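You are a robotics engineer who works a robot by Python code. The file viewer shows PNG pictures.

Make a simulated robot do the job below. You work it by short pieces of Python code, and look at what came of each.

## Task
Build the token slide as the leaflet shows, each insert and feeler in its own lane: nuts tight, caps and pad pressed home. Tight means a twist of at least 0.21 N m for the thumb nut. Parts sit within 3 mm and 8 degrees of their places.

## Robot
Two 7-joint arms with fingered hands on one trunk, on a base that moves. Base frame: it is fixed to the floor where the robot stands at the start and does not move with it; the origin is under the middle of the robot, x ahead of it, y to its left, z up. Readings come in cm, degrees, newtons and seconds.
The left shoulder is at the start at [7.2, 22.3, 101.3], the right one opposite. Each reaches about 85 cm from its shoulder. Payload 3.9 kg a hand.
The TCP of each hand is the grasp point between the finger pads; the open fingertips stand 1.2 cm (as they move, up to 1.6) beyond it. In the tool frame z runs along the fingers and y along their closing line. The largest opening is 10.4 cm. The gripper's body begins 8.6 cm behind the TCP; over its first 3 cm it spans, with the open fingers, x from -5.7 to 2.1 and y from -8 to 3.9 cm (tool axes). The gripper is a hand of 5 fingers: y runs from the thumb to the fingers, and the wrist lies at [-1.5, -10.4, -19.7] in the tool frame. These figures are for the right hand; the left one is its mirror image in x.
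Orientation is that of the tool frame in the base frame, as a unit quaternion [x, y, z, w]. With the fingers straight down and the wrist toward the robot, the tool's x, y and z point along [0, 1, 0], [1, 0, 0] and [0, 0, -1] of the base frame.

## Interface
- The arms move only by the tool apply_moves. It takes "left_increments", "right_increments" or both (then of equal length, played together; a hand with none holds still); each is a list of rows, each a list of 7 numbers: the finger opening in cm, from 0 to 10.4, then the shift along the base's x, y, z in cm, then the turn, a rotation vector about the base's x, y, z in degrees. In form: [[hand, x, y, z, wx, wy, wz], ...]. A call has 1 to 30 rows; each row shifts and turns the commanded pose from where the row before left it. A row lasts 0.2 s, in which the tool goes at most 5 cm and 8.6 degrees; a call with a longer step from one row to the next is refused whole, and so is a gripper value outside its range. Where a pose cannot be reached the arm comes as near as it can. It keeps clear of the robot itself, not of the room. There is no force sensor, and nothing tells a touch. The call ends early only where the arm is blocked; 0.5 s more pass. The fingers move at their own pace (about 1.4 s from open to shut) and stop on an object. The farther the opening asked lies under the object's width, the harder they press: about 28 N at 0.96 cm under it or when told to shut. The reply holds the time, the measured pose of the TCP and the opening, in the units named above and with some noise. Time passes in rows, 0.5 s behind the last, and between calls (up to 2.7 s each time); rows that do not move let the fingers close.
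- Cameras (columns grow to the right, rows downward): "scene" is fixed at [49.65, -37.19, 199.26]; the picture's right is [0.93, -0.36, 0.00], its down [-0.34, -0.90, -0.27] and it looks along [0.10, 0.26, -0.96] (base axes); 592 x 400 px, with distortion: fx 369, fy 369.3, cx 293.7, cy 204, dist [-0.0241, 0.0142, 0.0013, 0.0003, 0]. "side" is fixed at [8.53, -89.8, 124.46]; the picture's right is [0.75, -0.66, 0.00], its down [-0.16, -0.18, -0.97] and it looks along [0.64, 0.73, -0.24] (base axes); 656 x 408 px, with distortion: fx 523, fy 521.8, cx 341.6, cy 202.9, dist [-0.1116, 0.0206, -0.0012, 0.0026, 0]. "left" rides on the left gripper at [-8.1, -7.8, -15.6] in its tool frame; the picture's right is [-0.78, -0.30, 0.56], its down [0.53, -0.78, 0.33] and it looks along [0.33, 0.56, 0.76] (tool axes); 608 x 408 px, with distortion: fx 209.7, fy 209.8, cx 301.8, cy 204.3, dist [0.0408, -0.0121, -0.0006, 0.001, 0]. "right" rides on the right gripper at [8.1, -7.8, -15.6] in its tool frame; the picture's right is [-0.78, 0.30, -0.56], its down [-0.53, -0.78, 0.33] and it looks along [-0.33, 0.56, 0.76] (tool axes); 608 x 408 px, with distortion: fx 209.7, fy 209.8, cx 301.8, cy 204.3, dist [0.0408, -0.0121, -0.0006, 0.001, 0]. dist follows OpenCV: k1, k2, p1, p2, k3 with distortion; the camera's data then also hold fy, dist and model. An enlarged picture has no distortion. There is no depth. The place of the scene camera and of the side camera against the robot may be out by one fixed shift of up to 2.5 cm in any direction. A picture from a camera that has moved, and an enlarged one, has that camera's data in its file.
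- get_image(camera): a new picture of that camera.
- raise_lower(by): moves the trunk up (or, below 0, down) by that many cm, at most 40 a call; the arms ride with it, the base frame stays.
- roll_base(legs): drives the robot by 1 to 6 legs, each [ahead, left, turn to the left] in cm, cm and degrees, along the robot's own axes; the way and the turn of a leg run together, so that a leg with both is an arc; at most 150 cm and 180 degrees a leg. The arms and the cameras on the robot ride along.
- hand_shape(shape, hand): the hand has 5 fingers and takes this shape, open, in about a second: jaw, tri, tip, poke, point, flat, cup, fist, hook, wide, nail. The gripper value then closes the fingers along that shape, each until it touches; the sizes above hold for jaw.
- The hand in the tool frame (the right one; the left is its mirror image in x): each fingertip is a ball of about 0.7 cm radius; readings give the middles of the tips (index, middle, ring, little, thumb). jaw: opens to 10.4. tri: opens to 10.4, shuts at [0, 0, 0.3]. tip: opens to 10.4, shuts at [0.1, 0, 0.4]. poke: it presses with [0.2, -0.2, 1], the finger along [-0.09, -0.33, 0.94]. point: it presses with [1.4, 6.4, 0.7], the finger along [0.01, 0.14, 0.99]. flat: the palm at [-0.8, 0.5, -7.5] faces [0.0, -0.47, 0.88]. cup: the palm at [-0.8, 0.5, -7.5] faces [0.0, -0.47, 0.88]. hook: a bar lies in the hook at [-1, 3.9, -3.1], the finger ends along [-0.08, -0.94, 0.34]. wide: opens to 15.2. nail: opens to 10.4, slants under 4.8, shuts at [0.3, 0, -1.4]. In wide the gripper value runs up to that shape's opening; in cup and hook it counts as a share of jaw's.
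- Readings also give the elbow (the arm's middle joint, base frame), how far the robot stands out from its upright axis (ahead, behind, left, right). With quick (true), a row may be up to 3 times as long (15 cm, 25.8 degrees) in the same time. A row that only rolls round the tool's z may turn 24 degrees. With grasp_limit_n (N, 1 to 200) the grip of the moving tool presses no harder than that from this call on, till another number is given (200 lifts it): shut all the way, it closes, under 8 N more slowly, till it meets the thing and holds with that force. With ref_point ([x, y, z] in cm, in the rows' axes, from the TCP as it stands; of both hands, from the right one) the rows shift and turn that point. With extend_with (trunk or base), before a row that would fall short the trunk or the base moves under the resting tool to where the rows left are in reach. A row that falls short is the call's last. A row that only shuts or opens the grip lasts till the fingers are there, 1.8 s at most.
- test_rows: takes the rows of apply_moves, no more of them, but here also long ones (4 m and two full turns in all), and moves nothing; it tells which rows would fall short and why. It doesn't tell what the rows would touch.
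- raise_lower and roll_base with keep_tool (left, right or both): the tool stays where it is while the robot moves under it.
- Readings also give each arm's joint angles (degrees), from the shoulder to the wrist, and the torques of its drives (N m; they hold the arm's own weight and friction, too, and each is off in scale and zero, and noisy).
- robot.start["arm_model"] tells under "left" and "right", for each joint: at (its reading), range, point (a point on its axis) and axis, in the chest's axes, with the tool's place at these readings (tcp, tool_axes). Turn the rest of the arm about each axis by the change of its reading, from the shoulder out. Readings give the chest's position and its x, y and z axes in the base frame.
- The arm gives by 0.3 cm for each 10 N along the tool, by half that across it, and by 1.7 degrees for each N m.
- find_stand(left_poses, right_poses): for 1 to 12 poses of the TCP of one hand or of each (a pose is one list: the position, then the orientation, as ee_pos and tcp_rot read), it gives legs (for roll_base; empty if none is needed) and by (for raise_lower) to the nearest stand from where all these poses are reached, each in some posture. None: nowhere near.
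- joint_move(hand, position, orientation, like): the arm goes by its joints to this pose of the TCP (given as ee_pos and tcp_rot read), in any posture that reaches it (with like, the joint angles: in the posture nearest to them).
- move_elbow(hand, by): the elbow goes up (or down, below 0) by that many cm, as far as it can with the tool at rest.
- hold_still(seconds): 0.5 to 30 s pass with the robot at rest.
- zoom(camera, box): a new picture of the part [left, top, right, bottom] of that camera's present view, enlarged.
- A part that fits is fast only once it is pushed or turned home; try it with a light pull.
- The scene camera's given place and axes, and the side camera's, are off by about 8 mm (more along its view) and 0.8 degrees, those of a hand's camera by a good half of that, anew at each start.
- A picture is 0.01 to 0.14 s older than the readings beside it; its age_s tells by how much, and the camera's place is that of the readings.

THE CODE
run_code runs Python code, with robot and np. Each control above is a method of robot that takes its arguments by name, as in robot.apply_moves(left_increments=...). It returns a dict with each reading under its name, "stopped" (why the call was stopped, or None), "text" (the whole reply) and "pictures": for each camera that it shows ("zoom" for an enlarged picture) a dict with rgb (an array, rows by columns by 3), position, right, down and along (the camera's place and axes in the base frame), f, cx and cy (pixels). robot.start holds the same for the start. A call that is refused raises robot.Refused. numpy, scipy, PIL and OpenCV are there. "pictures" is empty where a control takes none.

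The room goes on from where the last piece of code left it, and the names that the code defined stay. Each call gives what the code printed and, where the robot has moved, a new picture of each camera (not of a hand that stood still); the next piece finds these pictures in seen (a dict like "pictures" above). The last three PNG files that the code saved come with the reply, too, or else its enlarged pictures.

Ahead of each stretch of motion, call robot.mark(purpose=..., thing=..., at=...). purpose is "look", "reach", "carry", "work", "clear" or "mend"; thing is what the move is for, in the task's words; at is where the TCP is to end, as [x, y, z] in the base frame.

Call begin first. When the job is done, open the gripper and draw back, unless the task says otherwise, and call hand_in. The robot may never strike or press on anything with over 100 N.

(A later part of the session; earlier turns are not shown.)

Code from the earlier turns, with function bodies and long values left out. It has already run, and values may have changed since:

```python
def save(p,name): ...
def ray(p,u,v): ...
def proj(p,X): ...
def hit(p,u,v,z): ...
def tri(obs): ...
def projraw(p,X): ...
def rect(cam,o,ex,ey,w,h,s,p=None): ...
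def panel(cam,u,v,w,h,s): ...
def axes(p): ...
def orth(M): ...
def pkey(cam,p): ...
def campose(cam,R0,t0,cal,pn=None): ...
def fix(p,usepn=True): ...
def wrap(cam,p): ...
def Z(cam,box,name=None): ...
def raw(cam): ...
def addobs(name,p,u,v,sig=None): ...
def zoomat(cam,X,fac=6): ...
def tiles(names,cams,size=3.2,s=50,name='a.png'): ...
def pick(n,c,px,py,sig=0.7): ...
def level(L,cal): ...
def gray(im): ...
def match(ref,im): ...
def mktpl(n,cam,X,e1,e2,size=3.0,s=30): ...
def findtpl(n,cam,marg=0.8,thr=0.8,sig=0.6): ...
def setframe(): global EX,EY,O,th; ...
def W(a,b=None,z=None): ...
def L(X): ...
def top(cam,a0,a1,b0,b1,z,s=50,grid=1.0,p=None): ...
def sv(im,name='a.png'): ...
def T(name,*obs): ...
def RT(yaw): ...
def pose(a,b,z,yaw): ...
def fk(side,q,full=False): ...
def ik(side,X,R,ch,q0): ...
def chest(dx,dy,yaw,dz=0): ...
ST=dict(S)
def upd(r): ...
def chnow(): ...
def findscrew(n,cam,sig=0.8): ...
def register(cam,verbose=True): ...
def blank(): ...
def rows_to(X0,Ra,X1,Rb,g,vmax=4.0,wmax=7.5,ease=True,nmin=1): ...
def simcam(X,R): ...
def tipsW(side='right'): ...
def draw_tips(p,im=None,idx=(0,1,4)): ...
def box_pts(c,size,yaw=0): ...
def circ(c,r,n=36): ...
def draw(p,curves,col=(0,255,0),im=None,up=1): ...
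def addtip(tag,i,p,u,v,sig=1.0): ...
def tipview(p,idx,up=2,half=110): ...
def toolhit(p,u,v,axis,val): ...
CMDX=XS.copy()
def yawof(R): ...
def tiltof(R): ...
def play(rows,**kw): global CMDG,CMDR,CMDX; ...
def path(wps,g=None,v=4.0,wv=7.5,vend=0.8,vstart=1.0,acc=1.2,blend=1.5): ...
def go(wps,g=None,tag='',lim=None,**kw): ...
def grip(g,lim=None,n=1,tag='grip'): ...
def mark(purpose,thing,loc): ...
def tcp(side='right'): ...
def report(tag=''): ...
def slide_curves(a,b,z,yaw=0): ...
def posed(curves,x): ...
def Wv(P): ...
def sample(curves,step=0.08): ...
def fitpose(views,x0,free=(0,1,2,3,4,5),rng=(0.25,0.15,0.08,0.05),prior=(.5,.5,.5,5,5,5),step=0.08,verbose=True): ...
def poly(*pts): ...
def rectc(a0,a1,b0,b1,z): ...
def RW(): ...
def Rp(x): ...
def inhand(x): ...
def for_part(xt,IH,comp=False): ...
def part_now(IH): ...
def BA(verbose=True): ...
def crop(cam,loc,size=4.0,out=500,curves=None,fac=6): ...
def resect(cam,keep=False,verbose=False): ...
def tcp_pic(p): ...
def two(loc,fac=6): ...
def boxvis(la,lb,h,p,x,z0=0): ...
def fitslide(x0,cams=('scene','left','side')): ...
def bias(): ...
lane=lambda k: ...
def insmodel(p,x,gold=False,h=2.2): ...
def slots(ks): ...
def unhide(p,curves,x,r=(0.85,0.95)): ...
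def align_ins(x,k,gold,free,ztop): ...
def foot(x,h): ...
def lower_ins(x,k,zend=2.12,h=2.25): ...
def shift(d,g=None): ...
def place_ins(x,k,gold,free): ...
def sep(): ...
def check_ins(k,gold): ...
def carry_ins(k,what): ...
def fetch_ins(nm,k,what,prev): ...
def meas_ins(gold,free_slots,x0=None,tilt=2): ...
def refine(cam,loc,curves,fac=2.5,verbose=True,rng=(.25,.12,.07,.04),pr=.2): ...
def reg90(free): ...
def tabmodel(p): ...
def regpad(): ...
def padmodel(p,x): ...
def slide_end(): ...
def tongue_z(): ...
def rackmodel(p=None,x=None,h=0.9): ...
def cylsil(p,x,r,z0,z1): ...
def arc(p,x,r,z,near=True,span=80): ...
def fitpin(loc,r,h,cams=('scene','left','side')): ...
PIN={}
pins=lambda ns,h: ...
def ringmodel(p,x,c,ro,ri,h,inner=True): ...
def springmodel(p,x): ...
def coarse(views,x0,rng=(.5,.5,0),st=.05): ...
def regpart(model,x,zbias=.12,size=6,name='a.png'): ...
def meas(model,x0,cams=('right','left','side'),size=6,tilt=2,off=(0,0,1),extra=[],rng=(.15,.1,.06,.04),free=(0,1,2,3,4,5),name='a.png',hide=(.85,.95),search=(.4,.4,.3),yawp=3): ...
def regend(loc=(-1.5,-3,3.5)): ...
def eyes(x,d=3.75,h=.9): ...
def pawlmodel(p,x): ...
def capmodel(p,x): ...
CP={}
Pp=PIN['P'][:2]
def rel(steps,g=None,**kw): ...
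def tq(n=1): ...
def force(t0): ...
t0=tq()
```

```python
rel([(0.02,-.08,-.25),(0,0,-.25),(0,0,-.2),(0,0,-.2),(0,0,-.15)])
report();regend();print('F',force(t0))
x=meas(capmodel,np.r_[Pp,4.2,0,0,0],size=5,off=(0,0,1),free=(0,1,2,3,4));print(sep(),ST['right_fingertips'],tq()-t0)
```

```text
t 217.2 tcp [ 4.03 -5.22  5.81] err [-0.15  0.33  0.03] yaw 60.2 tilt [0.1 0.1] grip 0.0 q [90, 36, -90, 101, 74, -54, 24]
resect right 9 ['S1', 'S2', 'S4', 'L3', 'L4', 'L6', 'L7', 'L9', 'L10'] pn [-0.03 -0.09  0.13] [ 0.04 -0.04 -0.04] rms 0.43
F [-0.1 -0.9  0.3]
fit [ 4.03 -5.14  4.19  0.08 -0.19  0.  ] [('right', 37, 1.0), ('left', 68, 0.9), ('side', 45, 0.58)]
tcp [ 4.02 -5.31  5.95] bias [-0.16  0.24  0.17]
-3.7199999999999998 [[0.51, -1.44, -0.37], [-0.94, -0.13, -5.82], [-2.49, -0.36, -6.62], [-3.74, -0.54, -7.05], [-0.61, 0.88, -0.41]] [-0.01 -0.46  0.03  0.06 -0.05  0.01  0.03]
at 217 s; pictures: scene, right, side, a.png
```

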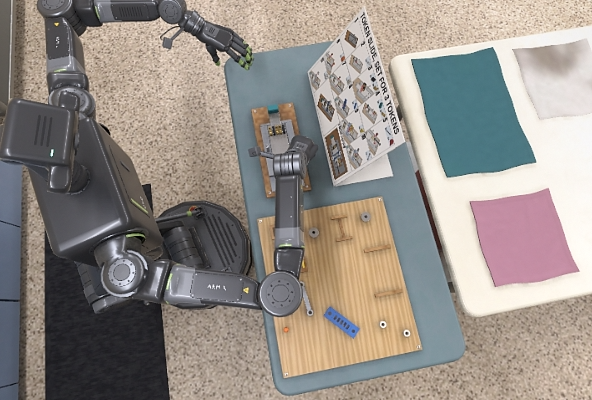

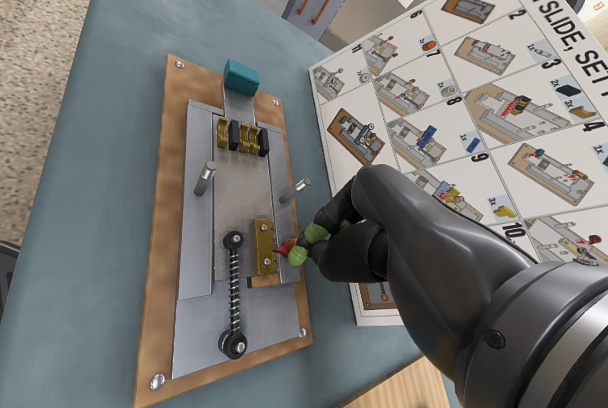

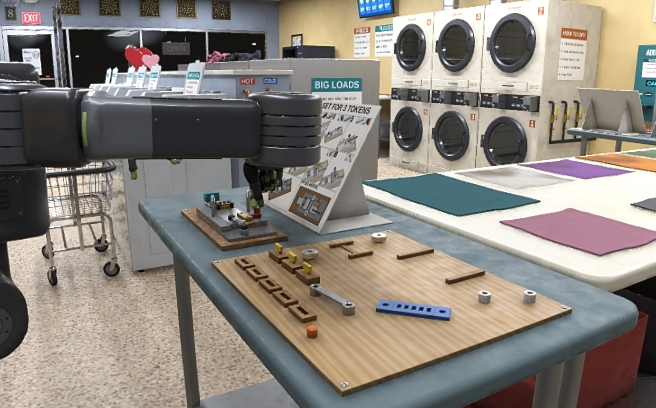

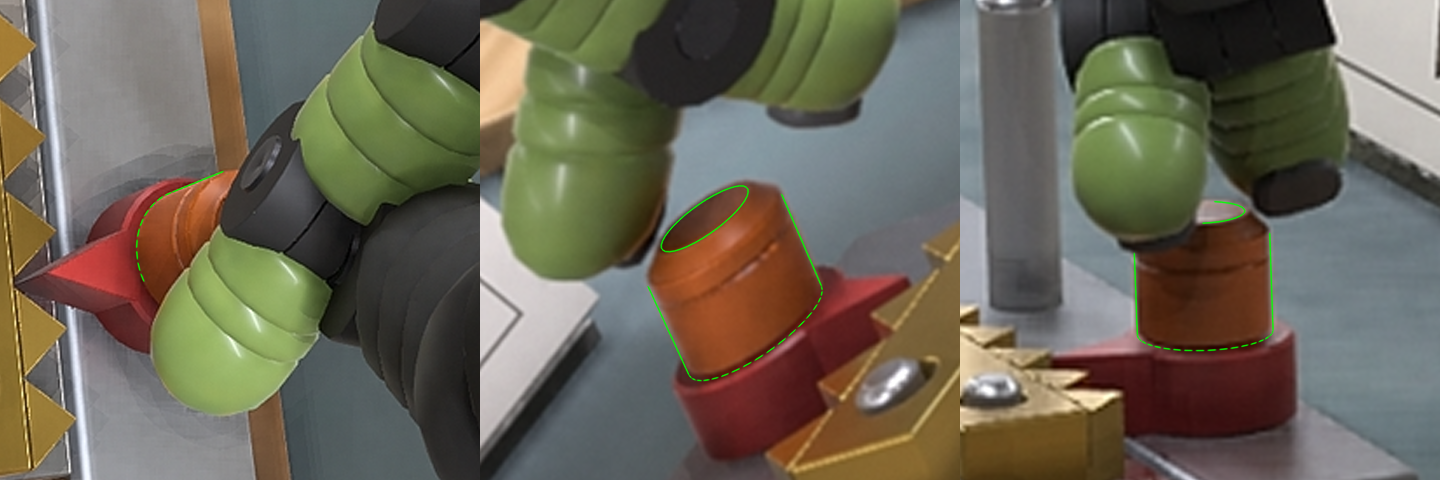

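```python
yw=45;B=np.array([-.25,.17,.1])
c1=CP['cap1'][:2]
wps=[(L(CMDX)+[0,0,1.6],60,0),(L(CMDX)+[-1,-5,3],58,2.4),(np.r_[c1,6.3]+[.5,3,0]-B,yw,2.4),(np.r_[c1,4.0]-B,yw,2.4)]
rows=path(wps,0,vend=.5,vstart=.8,blend=2)
print(len(rows),robot.test_rows(right_increments=rows)['text'])
```

```text
17 every row is in reach
right fingertips at the last pose, as now bent (base frame): [[44.9, -43.0, 94.3], [46.7, -43.4, 99.7], [47.4, -44.9, 100.5], [48.0, -46.0, 101.0], [47.4, -42.6, 94.3]]
at 217 s; pictures: scene, side
```

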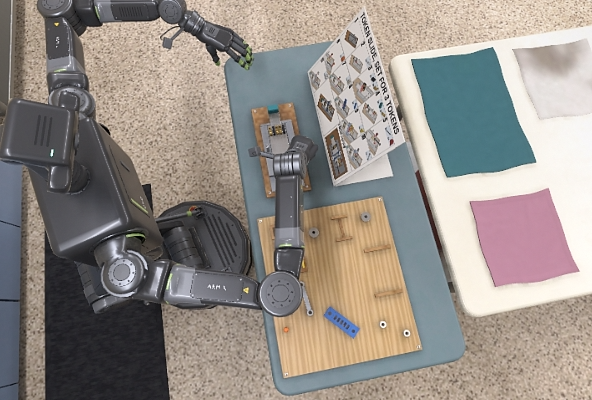

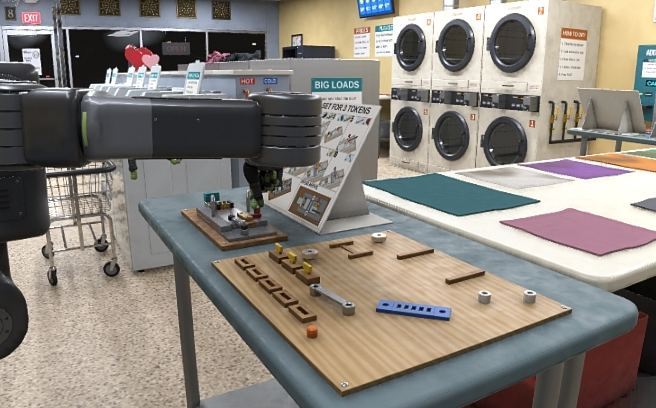

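```python
mark('reach','cap',np.r_[c1,2.17])
play(rows,grasp_limit_n=12);report()
B=regpart(capmodel,CP['cap1'],size=5)
```

```text
t 221.6 tcp [ -7.77 -52.89   4.01] err [0.07 0.37 0.11] yaw 44.9 tilt [ 0.1 -0.2] grip 2.32 q [92, 118, -98, 117, 109, -52, -39]
fit [ -7.87 -53.05   0.92   0.     0.     0.  ] [('right', 53, 0.96)]
tcp [ -8.   -52.93   4.02] bias [-0.16  0.33  0.12] [-0.1, 1.89, 0.4] [0.04, -1.96, 0.29]
at 222 s; pictures: scene, right, side, a.png
```

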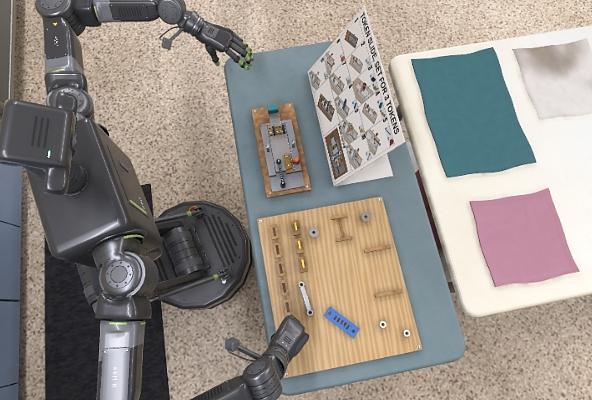

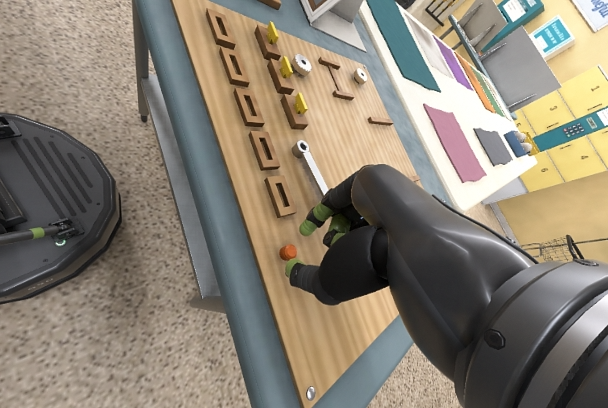

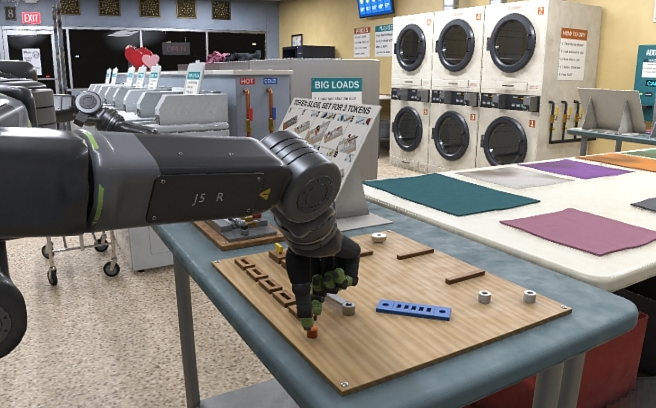

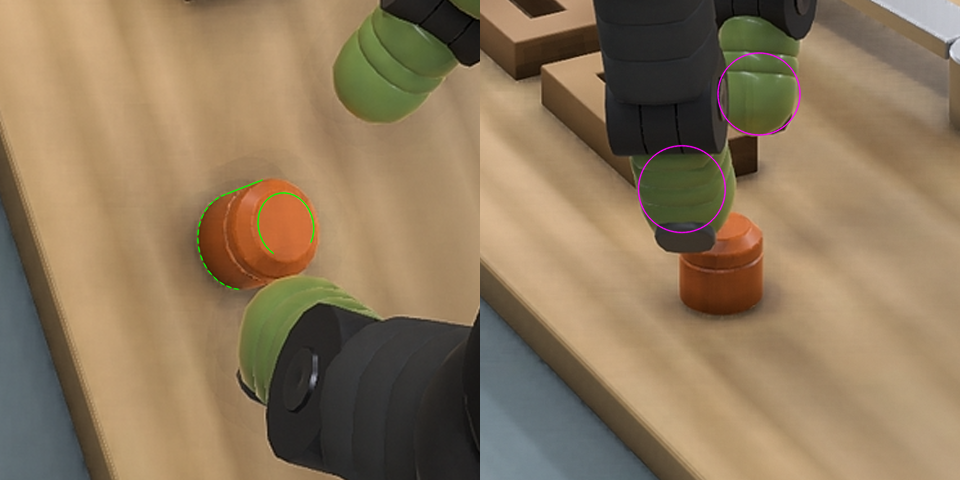

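```python
go([(np.r_[c1,2.19]-B,yw,2.2)],v=.7,vend=.3,vstart=.5)
grip(0,lim=12);print('sep',sep())
if .6<sep()<1.2:
    Ps=PIN['S'][:2];B=np.array([-.17,.36,.14]);yw=40;tg=np.r_[Ps,6.55]
    mark('carry','cap',np.r_[Ps,5.4])
    go([(np.r_[c1+[.1,-.2],6.5],45),(np.r_[Ps+[-.5,-5],7.8],yw),(tg-B+[0,0,.8],yw),(tg-B,yw)],vend=.4,blend=3)
    regend()
    x=meas(capmodel,np.r_[L(tcp()[0])+[0,0,-1.22],0,0,0],size=5,off=(0,0,0),free=(0,1,2,3,4),extra=circ((*Ps,4.95),.3))
```

```text
t 222.8 tcp [ -8.04 -53.12   2.19] err [-0.11  0.29  0.12] yaw 44.9 tilt [ 0.  -0.1] grip 2.25 q [92, 118, -101, 116, 109, -49, -41]
grip t 224.4 tcp [ -8.03 -53.1    2.14] err [-0.09  0.31  0.07] yaw 44.9 tilt [ 0.  -0.1] grip 1.03 q [92, 117, -101, 116, 109, -49, -41]
  tips [[0.2, 0.97, 0.41], [-0.76, -0.36, -5.41], [-2.43, -0.62, -6.26], [-3.57, -0.8, -6.64], [0.0, -1.39, 0.2]]
sep 0.96
 t 228.6 tcp [ -1.4  -11.77   6.29] err [-0.17  0.29 -0.12] yaw 39.9 tilt [0.  0.1] grip 0.89 q [88, 47, -88, 123, 57, -69, 58]
resect right 9 ['S1', 'S2', 'S4', 'L5', 'L7', 'L8', 'L9', 'L10', 'L11'] pn [-0.08  0.14  0.08] [-0.03 -0.02 -0.  ] rms 0.26
fit [ -1.51 -11.82   5.17   0.3   -0.44   0.  ] [('right', 31, 0.84), ('left', 46, 0.91), ('side', 52, 0.9)]
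tcp [ -1.5  -11.65   6.38] bias [-0.27  0.42 -0.03]
at 229 s; pictures: scene, right, side, a.png
```

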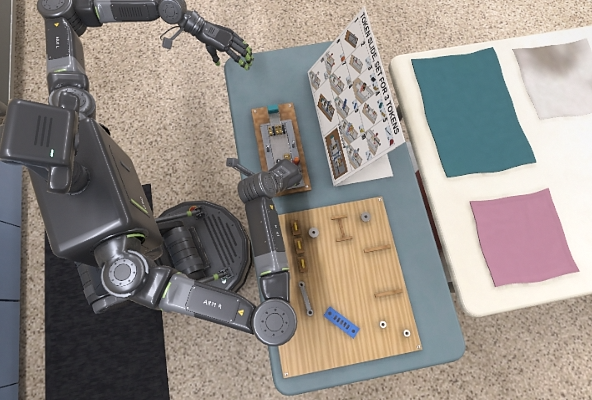

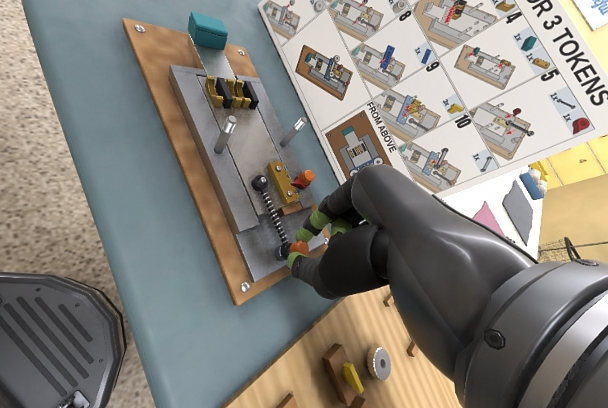

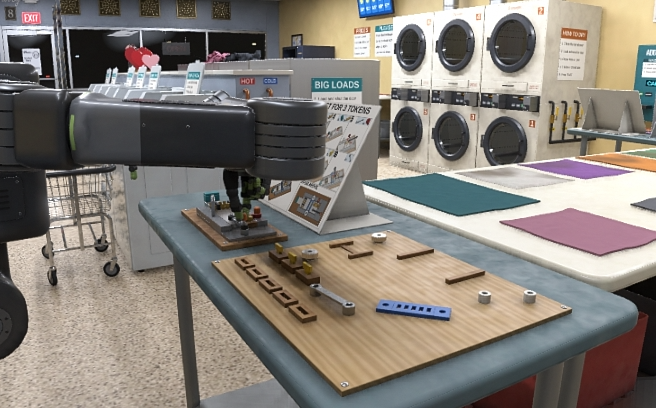

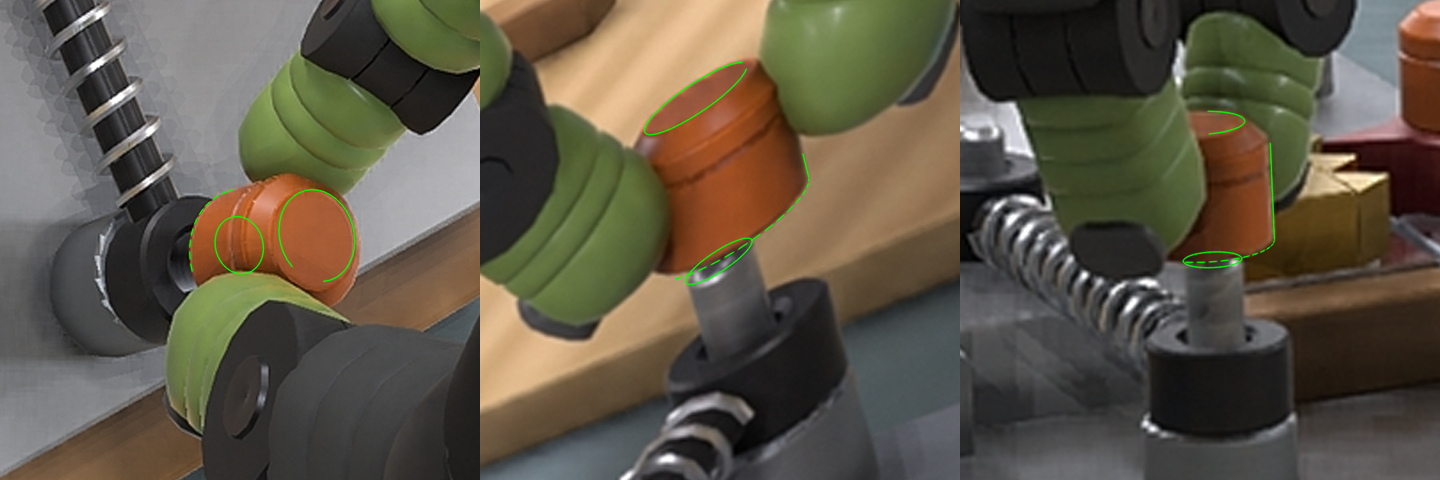

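```python
rel([(.12,.11,0),(0,0,-.2),(0,0,-.25),(0,0,-.25),(0,0,-.2),(0,0,-.15)])
report();regend()
x=meas(capmodel,np.r_[Ps,4.17,0,0,0],size=5,off=(0,0,0),free=(0,1,2,3,4));print(sep())
```

```text
t 230.3 tcp [ -1.25 -11.54   5.42] err [-0.14  0.41  0.06] yaw 39.9 tilt [0.1 0.3] grip 0.88 q [87, 46, -88, 123, 55, -68, 58]
resect right 8 ['S1', 'S2', 'S4', 'L5', 'L7', 'L8', 'L10', 'L11'] pn [-0.13 -0.    0.03] [ 0.08 -0.05  0.02] rms 0.38
fit [ -1.4  -11.72   4.25   0.98   0.24   0.  ] [('right', 29, 0.9), ('left', 48, 0.92), ('side', 48, 0.85)]
tcp [ -1.38 -11.57   5.45] bias [-0.27  0.38  0.09]
1.0
at 230 s; pictures: scene, right, side, a.png
```

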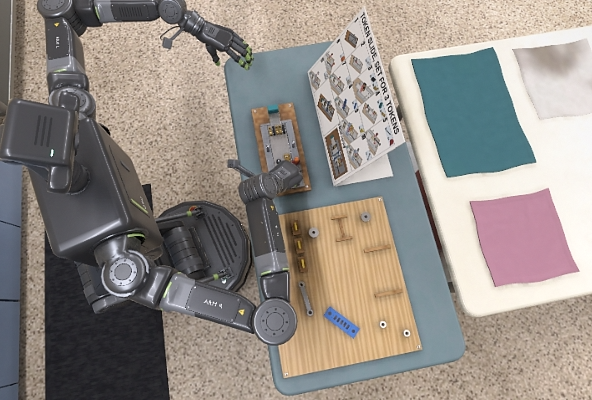

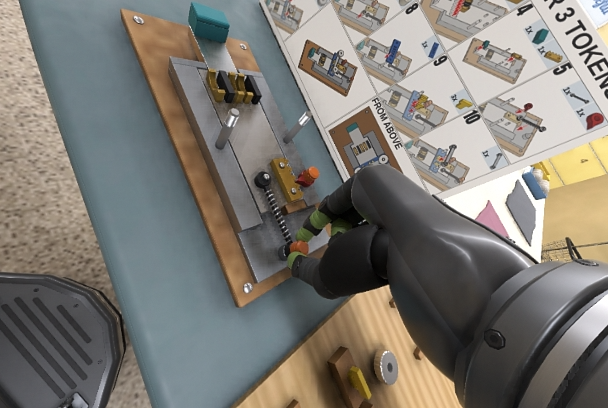

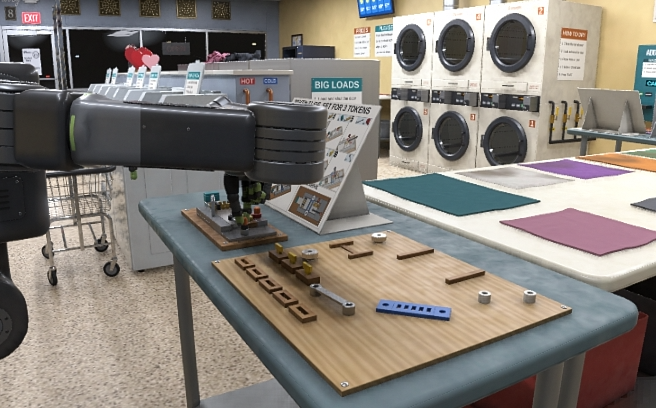

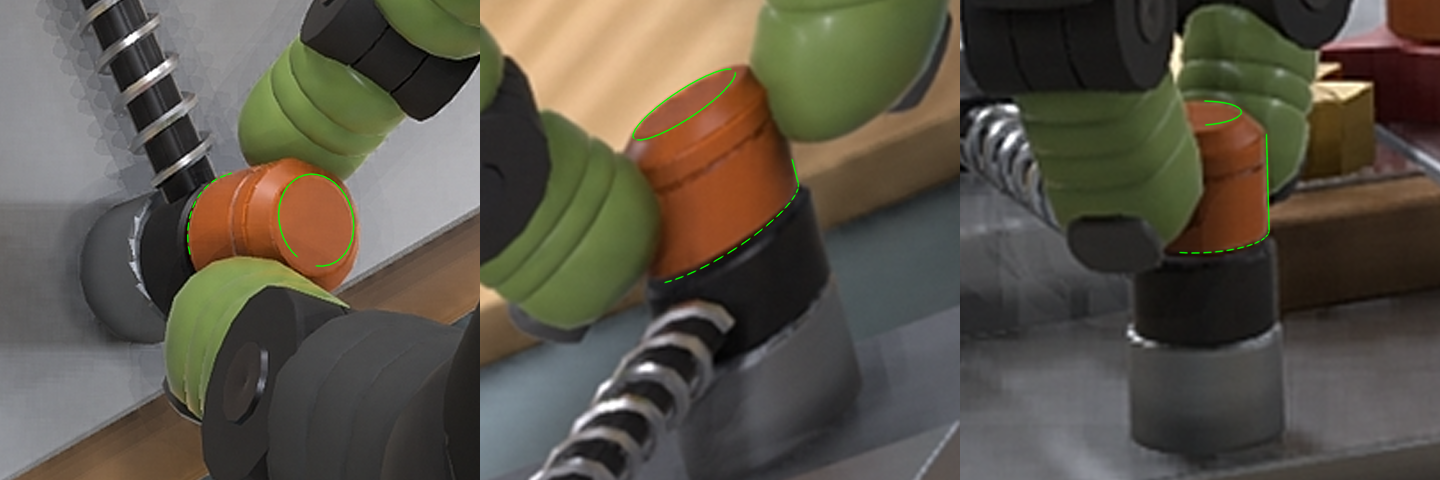

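```python
mark('reach','cap',np.r_[Ps,8.0])
play([[2.1,0,0,0,0,0,0]]*2)
rel([(0,-.05,.6),(0,-.05,1.3),(0,0,.7)],g=2.1)
r=upd(robot.hand_shape(shape='poke',hand='right'));CMDG=10.4;print(r['text'][:1500])
report();regend();print(ST['right_fingertips'])
x=meas(capmodel,np.r_[Ps,4.2,0,0,0],size=7,off=(0,0,2),free=(0,1,2,3,4))
```

```text
clock: 234.7
left_ee_pos: [58.69, 37.77, 99.73]
left_tcp_rot: [0.9, 0.4, 0.071, 0.16]
left_grip_width: 10.35
left_shape: jaw
left_fingertips: [[-0.55, 5.74, 0.31], [1.1, 5.88, 0.43], [2.81, 5.98, 0.01], [4.27, 5.66, -1.94], [-0.02, -5.94, 0.21]]
left_joint angles: [63.8, 83.2, -64.1, 107.9, 118.5, -38.4, -39.4]
left_joint torques: [6.61, 5.75, 7.26, -0.25, 0.43, 1.02, -0.19]
left_elbow: [18.03, 58.24, 115.61]
right_ee_pos: [60.18, -3.33, 98.08]
right_tcp_rot: [0.503, 0.864, -0.002, 0.0]
right_grip_width: 0.0
right_shape: poke
right_fingertips: [[0.22, 0.3, 0.29], [-0.92, -0.37, -4.18], [-2.46, -0.87, -4.92], [-3.8, -0.76, -5.64], [0.96, -0.02, -3.79]]
right_joint angles: [90.6, 46.8, -87.3, 122.9, 59.8, -69.7, 56.5]
right_joint torques: [13.58, 0.82, 7.34, 0.21, -0.63, 0.41, 0.04]
right_elbow: [45.34, -39.42, 116.88]
trunk travel left (down, up): [-29.1, 10.0]
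robot x, y, heading: [15.53, 3.3, 5.3]
stands out: [53.6, 37.3, 61.2, 51.2]
chest position: [13.54, 2.83, 117.5]
chest axes: [[0.9954, 0.0879, -0.0386], [-0.088, 0.9961, -0.0009], [0.0384, 0.0043, 0.9993]]
 t 234.7 tcp [ -1.26 -11.73   8.08] err [-0.15  0.32  0.12] yaw 39.9 tilt [0.1 0.3] grip 0.0 q [91, 47, -87, 123, 60, -70, 56]
resect right 11 ['S1', 'S2', 'S4', 'L2', 'L4', 'L5', 'L7', 'L8', 'L9', 'L10', 'L11'] pn [-0.09 -0.07  0.11] [ 0.05 -0.1  -0.03] rms 0.26
[[0.22, 0.3, 0.29], [-0.92, -0.37, -4.18], [-2.46, -0.87, -4.92], [-3.8, -0.76, -5.64], [0.96, -0.02, -3.79]]
fit [ -1.38 -11.73   4.18  -0.44   0.23   0.  ] [('right', 67, 0.91), ('left', 73, 0.9), ('side', 81, 0.79)]
tcp [ -1.34 -11.81   8.19] bias [-0.23  0.24  0.23]
at 235 s; pictures: scene, right, side, a.png
```

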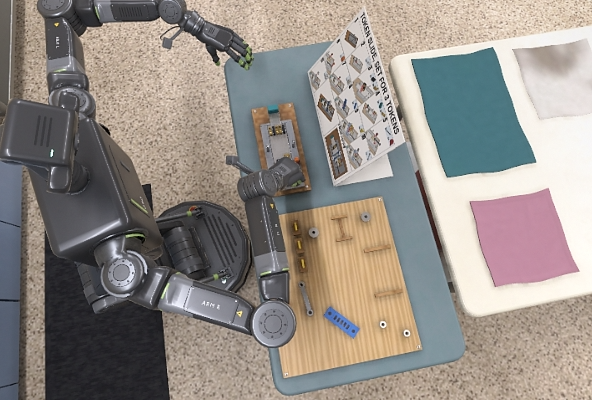

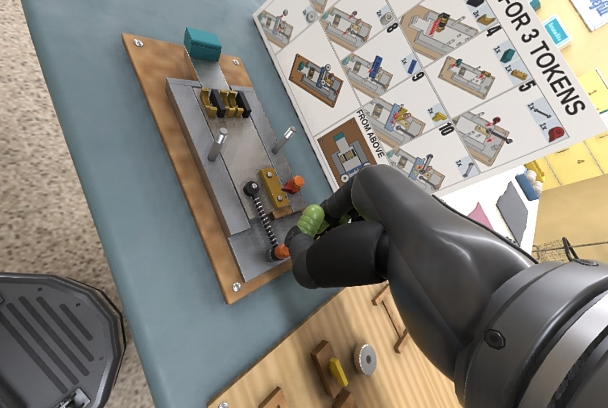

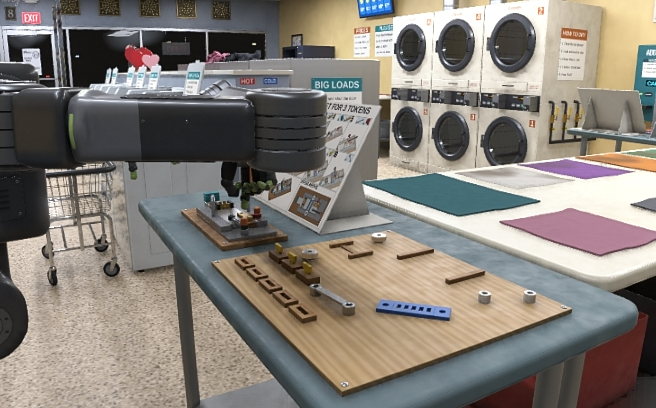

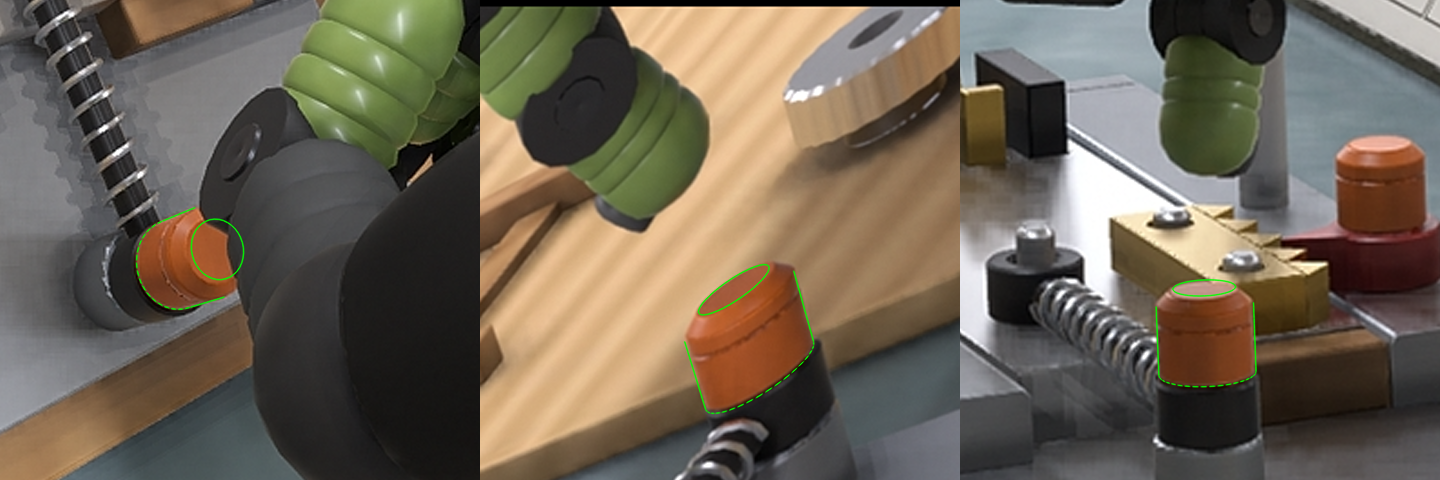

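```python
t0=tq();B=np.array([-.22,.32,.13])
off=RW().T@RT(yw)@np.array([.22,.22,0]);tg=np.r_[Ps,6.47]-off
mark('work','cap',tg)
rows=path([(tg-B+[0,0,.3],yw)],v=.7,vend=.4,vstart=.5)+[[10.4,0,0,-d,0,0,0] for d in (.3,.25,.25,.2,.2)]
play(rows,grasp_limit_n=200);report();regend();print('F',force(t0),ST['right_fingertips'])
x=meas(capmodel,np.r_[Ps,4.15,0,0,0],size=5,off=(0,0,1),free=(0,1,2,3,4))
```

```text
t 236.9 tcp [ -1.26 -11.89   6.3 ] err [-0.05  0.44  0.86] yaw 39.9 tilt [-0.4 -0.3] grip 0.0 q [88, 47, -88, 123, 56, -68, 57]
resect right 10 ['S1', 'S2', 'S4', 'L2', 'L5', 'L7', 'L8', 'L9', 'L10', 'L11'] pn [-0.03 -0.01  0.12] [ 0.03 -0.09  0.01] rms 0.28
F [ 2.  -0.  14.4] [[0.26, -0.26, 0.21], [-0.84, -0.3, -4.71], [-2.44, -0.67, -5.61], [-3.71, -0.87, -6.11], [0.57, -0.4, -4.14]]
fit [ -1.38 -11.73   4.2   -1.15  -0.18   0.  ] [('right', 50, 0.96), ('left', 57, 0.84), ('side', 59, 0.98)]
tcp [ -1.28 -11.91   6.41] bias [-0.08  0.42  0.97]
at 237 s; pictures: scene, right, side, a.png
```

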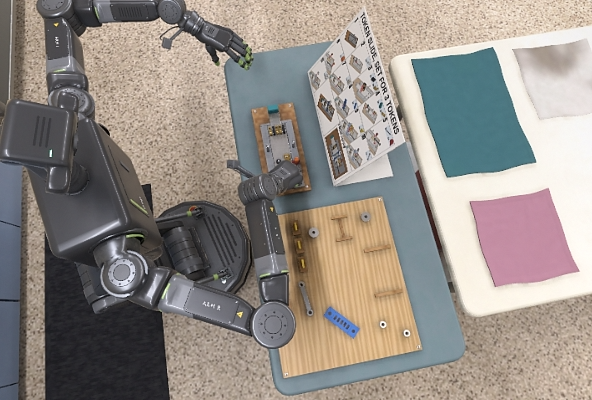

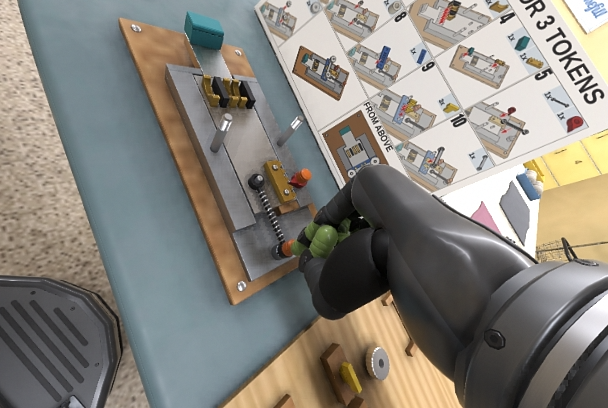

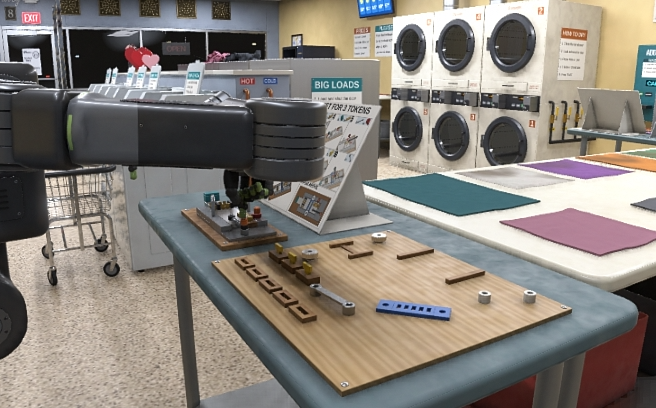

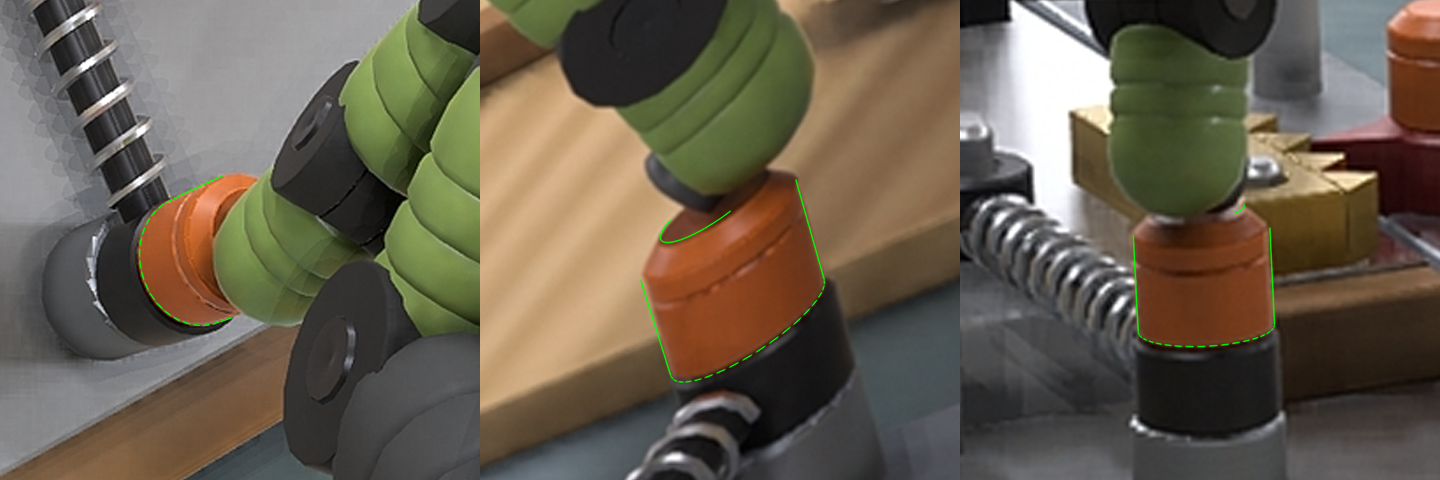

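```python
rel([(0,0,-.2),(0,0,-.15),(0,0,-.15)]);report();regend();print('F',force(t0),ST['right_fingertips'],tq()-t0)
x=meas(capmodel,np.r_[Ps,4.15,0,0,0],size=5,off=(0,0,1),free=(0,1,2,3,4))
```

```text
t 238.0 tcp [ -1.12 -11.95   6.36] err [0.09 0.38 1.42] yaw 40.0 tilt [-0.7 -0.5] grip 0.0 q [88, 47, -88, 123, 56, -68, 57]
resect right 10 ['S1', 'S2', 'S4', 'L2', 'L5', 'L7', 'L8', 'L9', 'L10', 'L11'] pn [-0.08  0.09  0.04] [ 0.06  0.02 -0.08] rms 0.28
F [ 0.4 -0.9 21.3] [[0.26, -0.26, 0.21], [-0.84, -0.3, -4.71], [-2.44, -0.67, -5.61], [-3.71, -0.87, -6.11], [0.64, -0.28, -4.07]] [-9.5  -0.18 -9.12  0.19  1.69 -1.17 -0.13]
fit [ -1.38 -11.73   4.16  -1.27  -0.23   0.  ] [('right', 49, 1.0), ('left', 54, 0.94), ('side', 49, 0.88)]
tcp [ -1.22 -11.87   6.4 ] bias [-0.01  0.46  1.46]
at 238 s; pictures: scene, side, a.png
```

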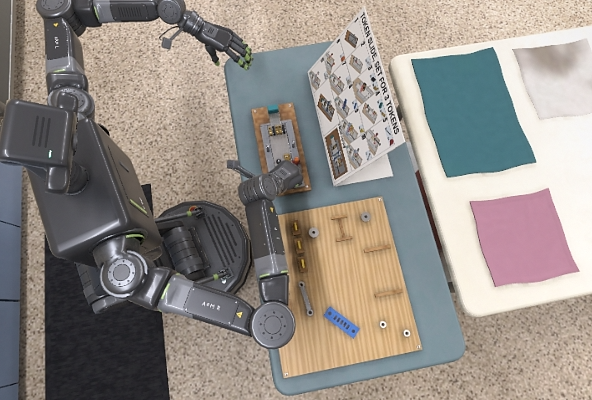

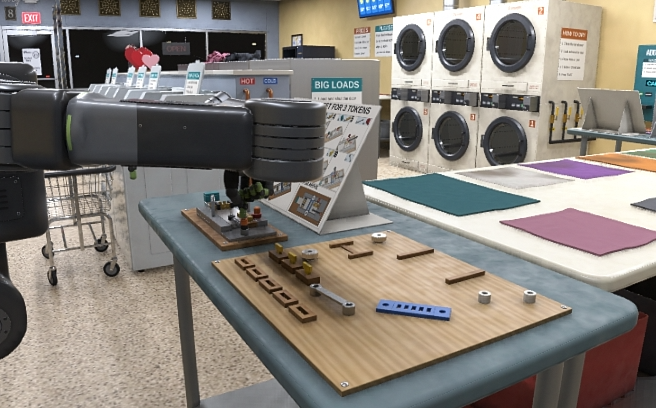

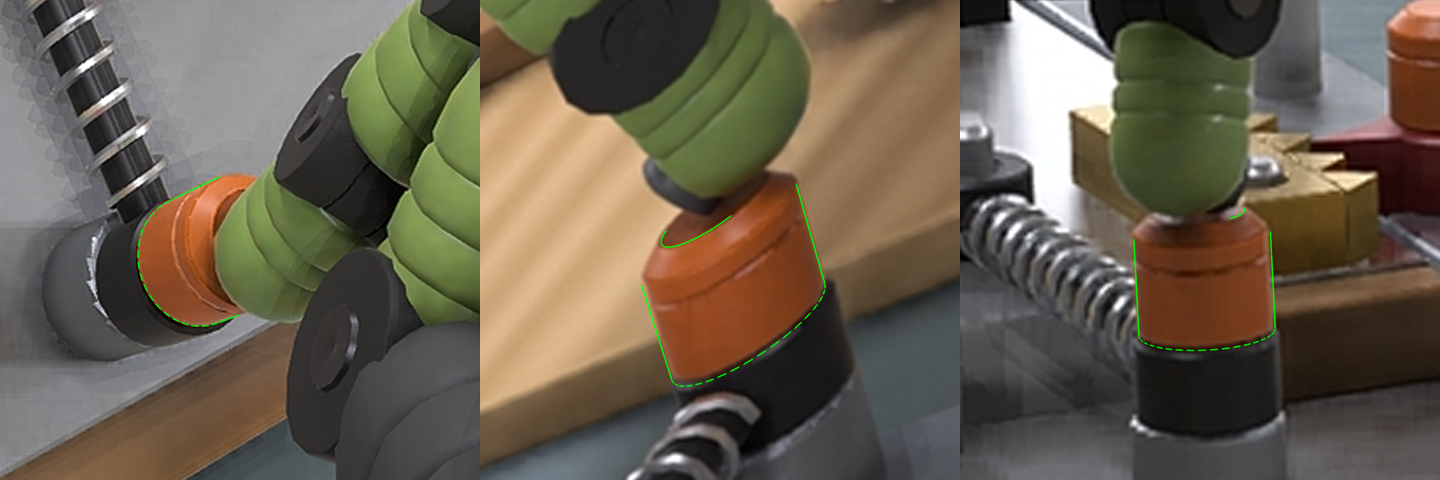

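```python
B=np.array([-.17,.36,.13])
off=RW().T@RT(yw)@np.array([.24,-.15,0]);tg=np.r_[Pp,6.5]-RW().T@RT(yw)@np.array([.24,.22,0])
mark('work','cap',tg)
c=L(CMDX)
go([(np.r_[c[:2],7.6],yw),(tg-B+[0,0,1.5],yw),(tg-B+[0,0,.5],yw)],v=2.5,vend=.4,vstart=.6,blend=1.0)
regend();t0=tq();print(ST['right_fingertips'])
x=meas(capmodel,np.r_[Pp,4.2,0,0,0],size=5,off=(0,0,1),free=(0,1,2,3,4))
print('ball',L(tcp()[0]+tcp()[1]@np.array(ST['right_fingertips'][0])).round(2))
```

```text
t 239.8 tcp [ 4.06 -5.57  6.84] err [-0.09  0.31 -0.03] yaw 39.9 tilt [0.1 0.1] grip 0.0 q [89, 35, -88, 105, 60, -66, 52]
resect right 7 ['S1', 'S2', 'L4', 'L5', 'L7', 'L9', 'L10'] pn [-0.02 -0.04  0.12] [-0.12 -0.01  0.07] rms 0.24
[[0.24, 0.18, 0.28], [-0.84, -0.3, -4.71], [-2.44, -0.67, -5.61], [-3.71, -0.87, -6.11], [0.64, -0.28, -4.07]]
fit [ 4.03 -5.16  4.21 -0.3  -2.09  0.  ] [('right', 80, 0.97), ('left', 68, 0.87), ('side', 87, 0.76)]
tcp [ 4.05 -5.61  6.96] bias [-0.1   0.26  0.09]
ball [ 4.04 -5.31  6.67]
at 240 s; pictures: scene, right, side, a.png
```

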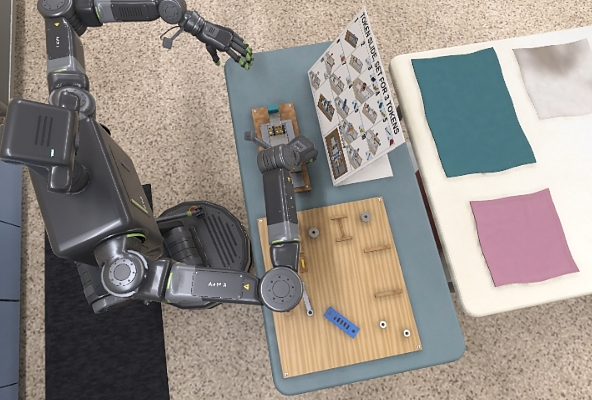

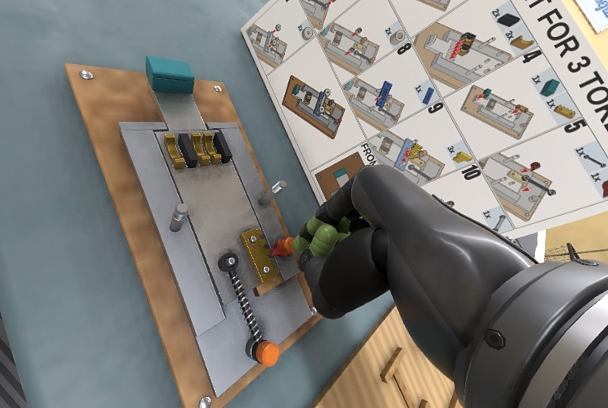

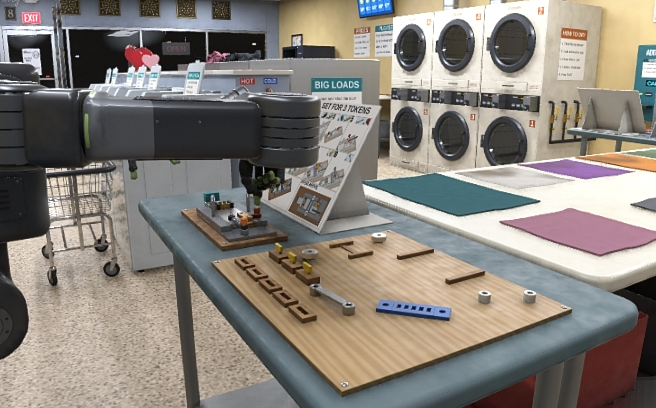

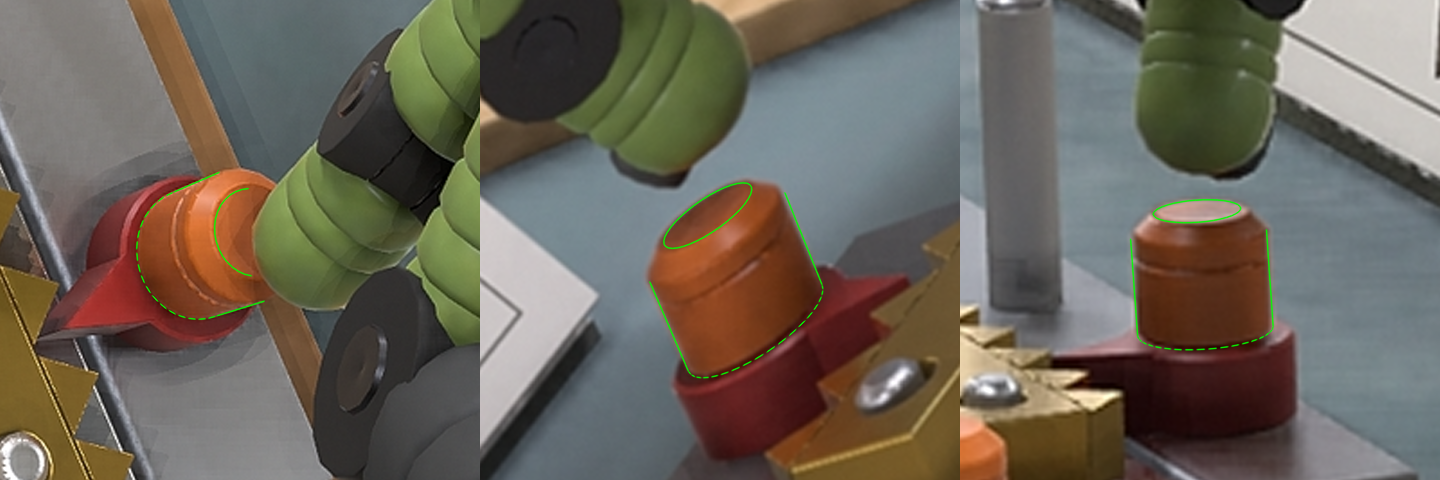

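```python
rel([(0,.08,-.3),(0,0,-.3),(0,0,-.3),(0,0,-.3),(0,0,-.25),(0,0,-.25),(0,0,-.2)]);report();regend();print('F',force(t0),ST['right_fingertips'],tq()-t0)
x=meas(capmodel,np.r_[Pp,4.17,0,0,0],size=5,off=(0,0,1),free=(0,1,2,3,4))
```

```text
t 241.4 tcp [ 4.41 -5.43  6.51] err [0.26 0.36 1.54] yaw 39.8 tilt [-0.8 -0.6] grip 0.0 q [89, 35, -89, 105, 58, -65, 53]
resect right 7 ['S1', 'S2', 'L4', 'L5', 'L7', 'L9', 'L10'] pn [-0.17  0.03  0.01] [-0.01  0.11 -0.06] rms 0.28
F [ 3.8  0.8 19. ] [[0.31, -0.17, 0.18], [-0.84, -0.3, -4.71], [-2.44, -0.67, -5.61], [-3.71, -0.87, -6.11], [0.64, -0.28, -4.07]] [-10.73  -0.54  -8.84   1.28   2.3   -1.49  -0.24]
fit [ 4.03 -5.16  4.18 -0.6  -0.81  0.  ] [('right', 58, 1.0), ('left', 62, 0.87), ('side', 72, 0.64)]
tcp [ 4.24 -5.43  6.51] bias [0.09 0.36 1.54]
at 241 s; pictures: scene, right, side, a.png
```

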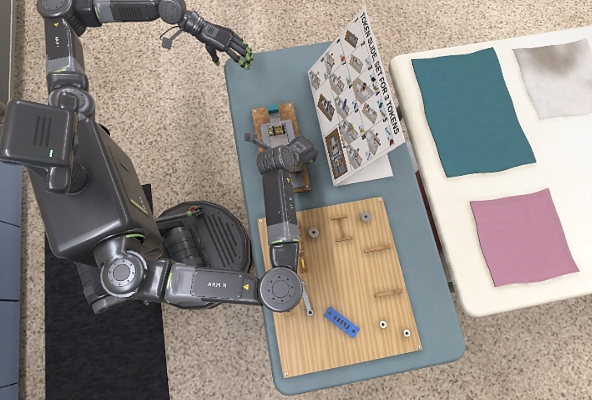

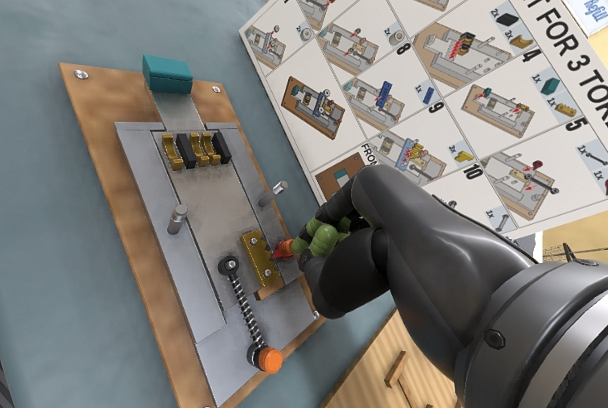

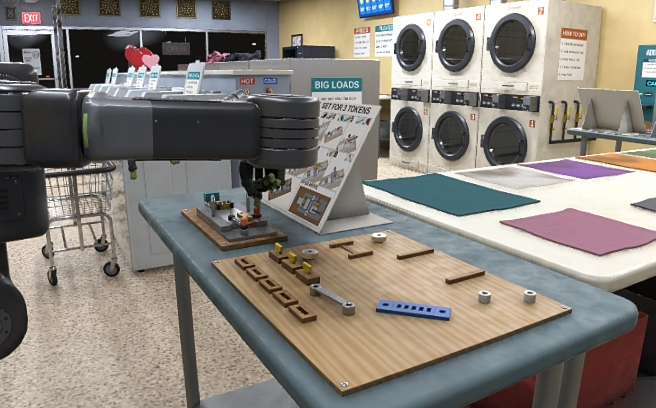

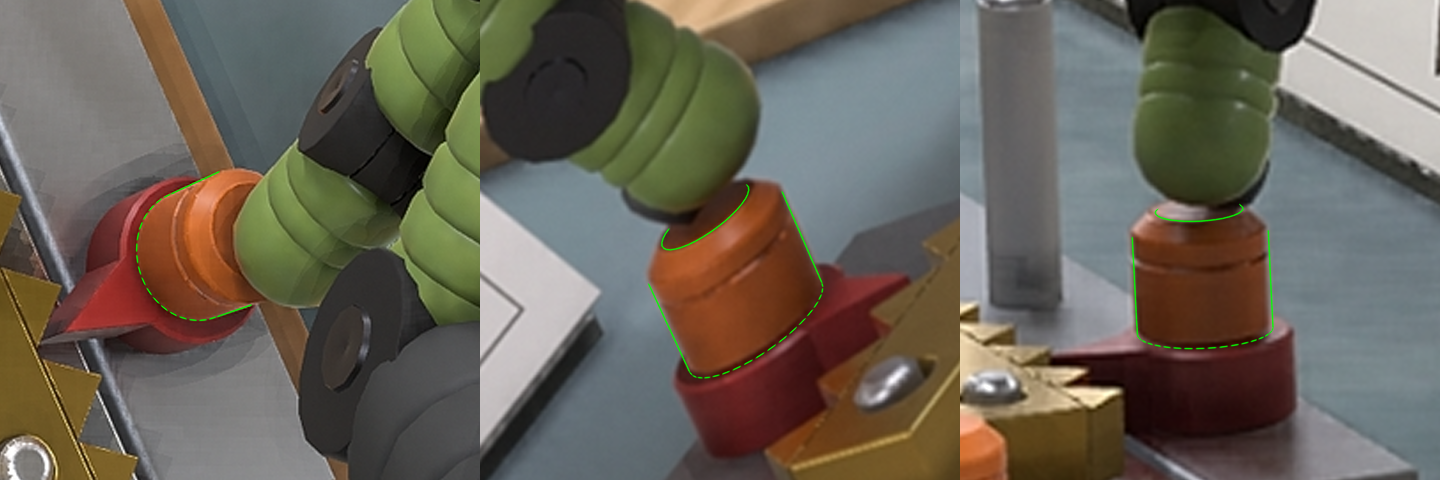

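```python
mark('reach','cap',np.r_[Pp,5.5])
B=np.array([-.15,.35,.12])
go([(L(CMDX)+[0,0,2],yw),(np.r_[Pp,8.2]-B,yw)],v=1.5,vend=.7,vstart=.7)
upd(robot.hand_shape(shape='tip',hand='right'));CMDG=10.4
rows=[[2.3,0,0,0,0,0,0]]+path([(np.r_[Pp,5.52]-B,yw,2.3)],2.3,v=.7,vend=.3,vstart=.5)
play(rows,grasp_limit_n=7);report();regend()
x=meas(capmodel,np.r_[Pp,4.17,0,0,0],size=5,off=(0,0,1),free=(0,1,2,3,4))
```

```text
t 242.6 tcp [ 4.05 -5.37  8.23] err [-0.1   0.17  0.15] yaw 40.0 tilt [-0.   0.2] grip 0.0 q [91, 34, -87, 105, 61, -68, 52]
 t 246.7 tcp [ 4.11 -5.48  5.43] err [-0.04  0.06  0.03] yaw 39.9 tilt [0.  0.2] grip 2.31 q [88, 34, -90, 105, 58, -65, 53]
resect right 7 ['S1', 'S2', 'L4', 'L5', 'L7', 'L9', 'L10'] pn [-0.13  0.11  0.06] [0.01 0.07 0.04] rms 0.25
fit [ 4.04 -5.2   4.25  0.58 -0.93  0.  ] [('right', 74, 0.89), ('left', 64, 0.89), ('side', 54, 0.91)]
tcp [ 3.96 -5.39  5.49] bias [-0.19  0.15  0.09]
at 247 s; pictures: scene, right, side, a.png
```

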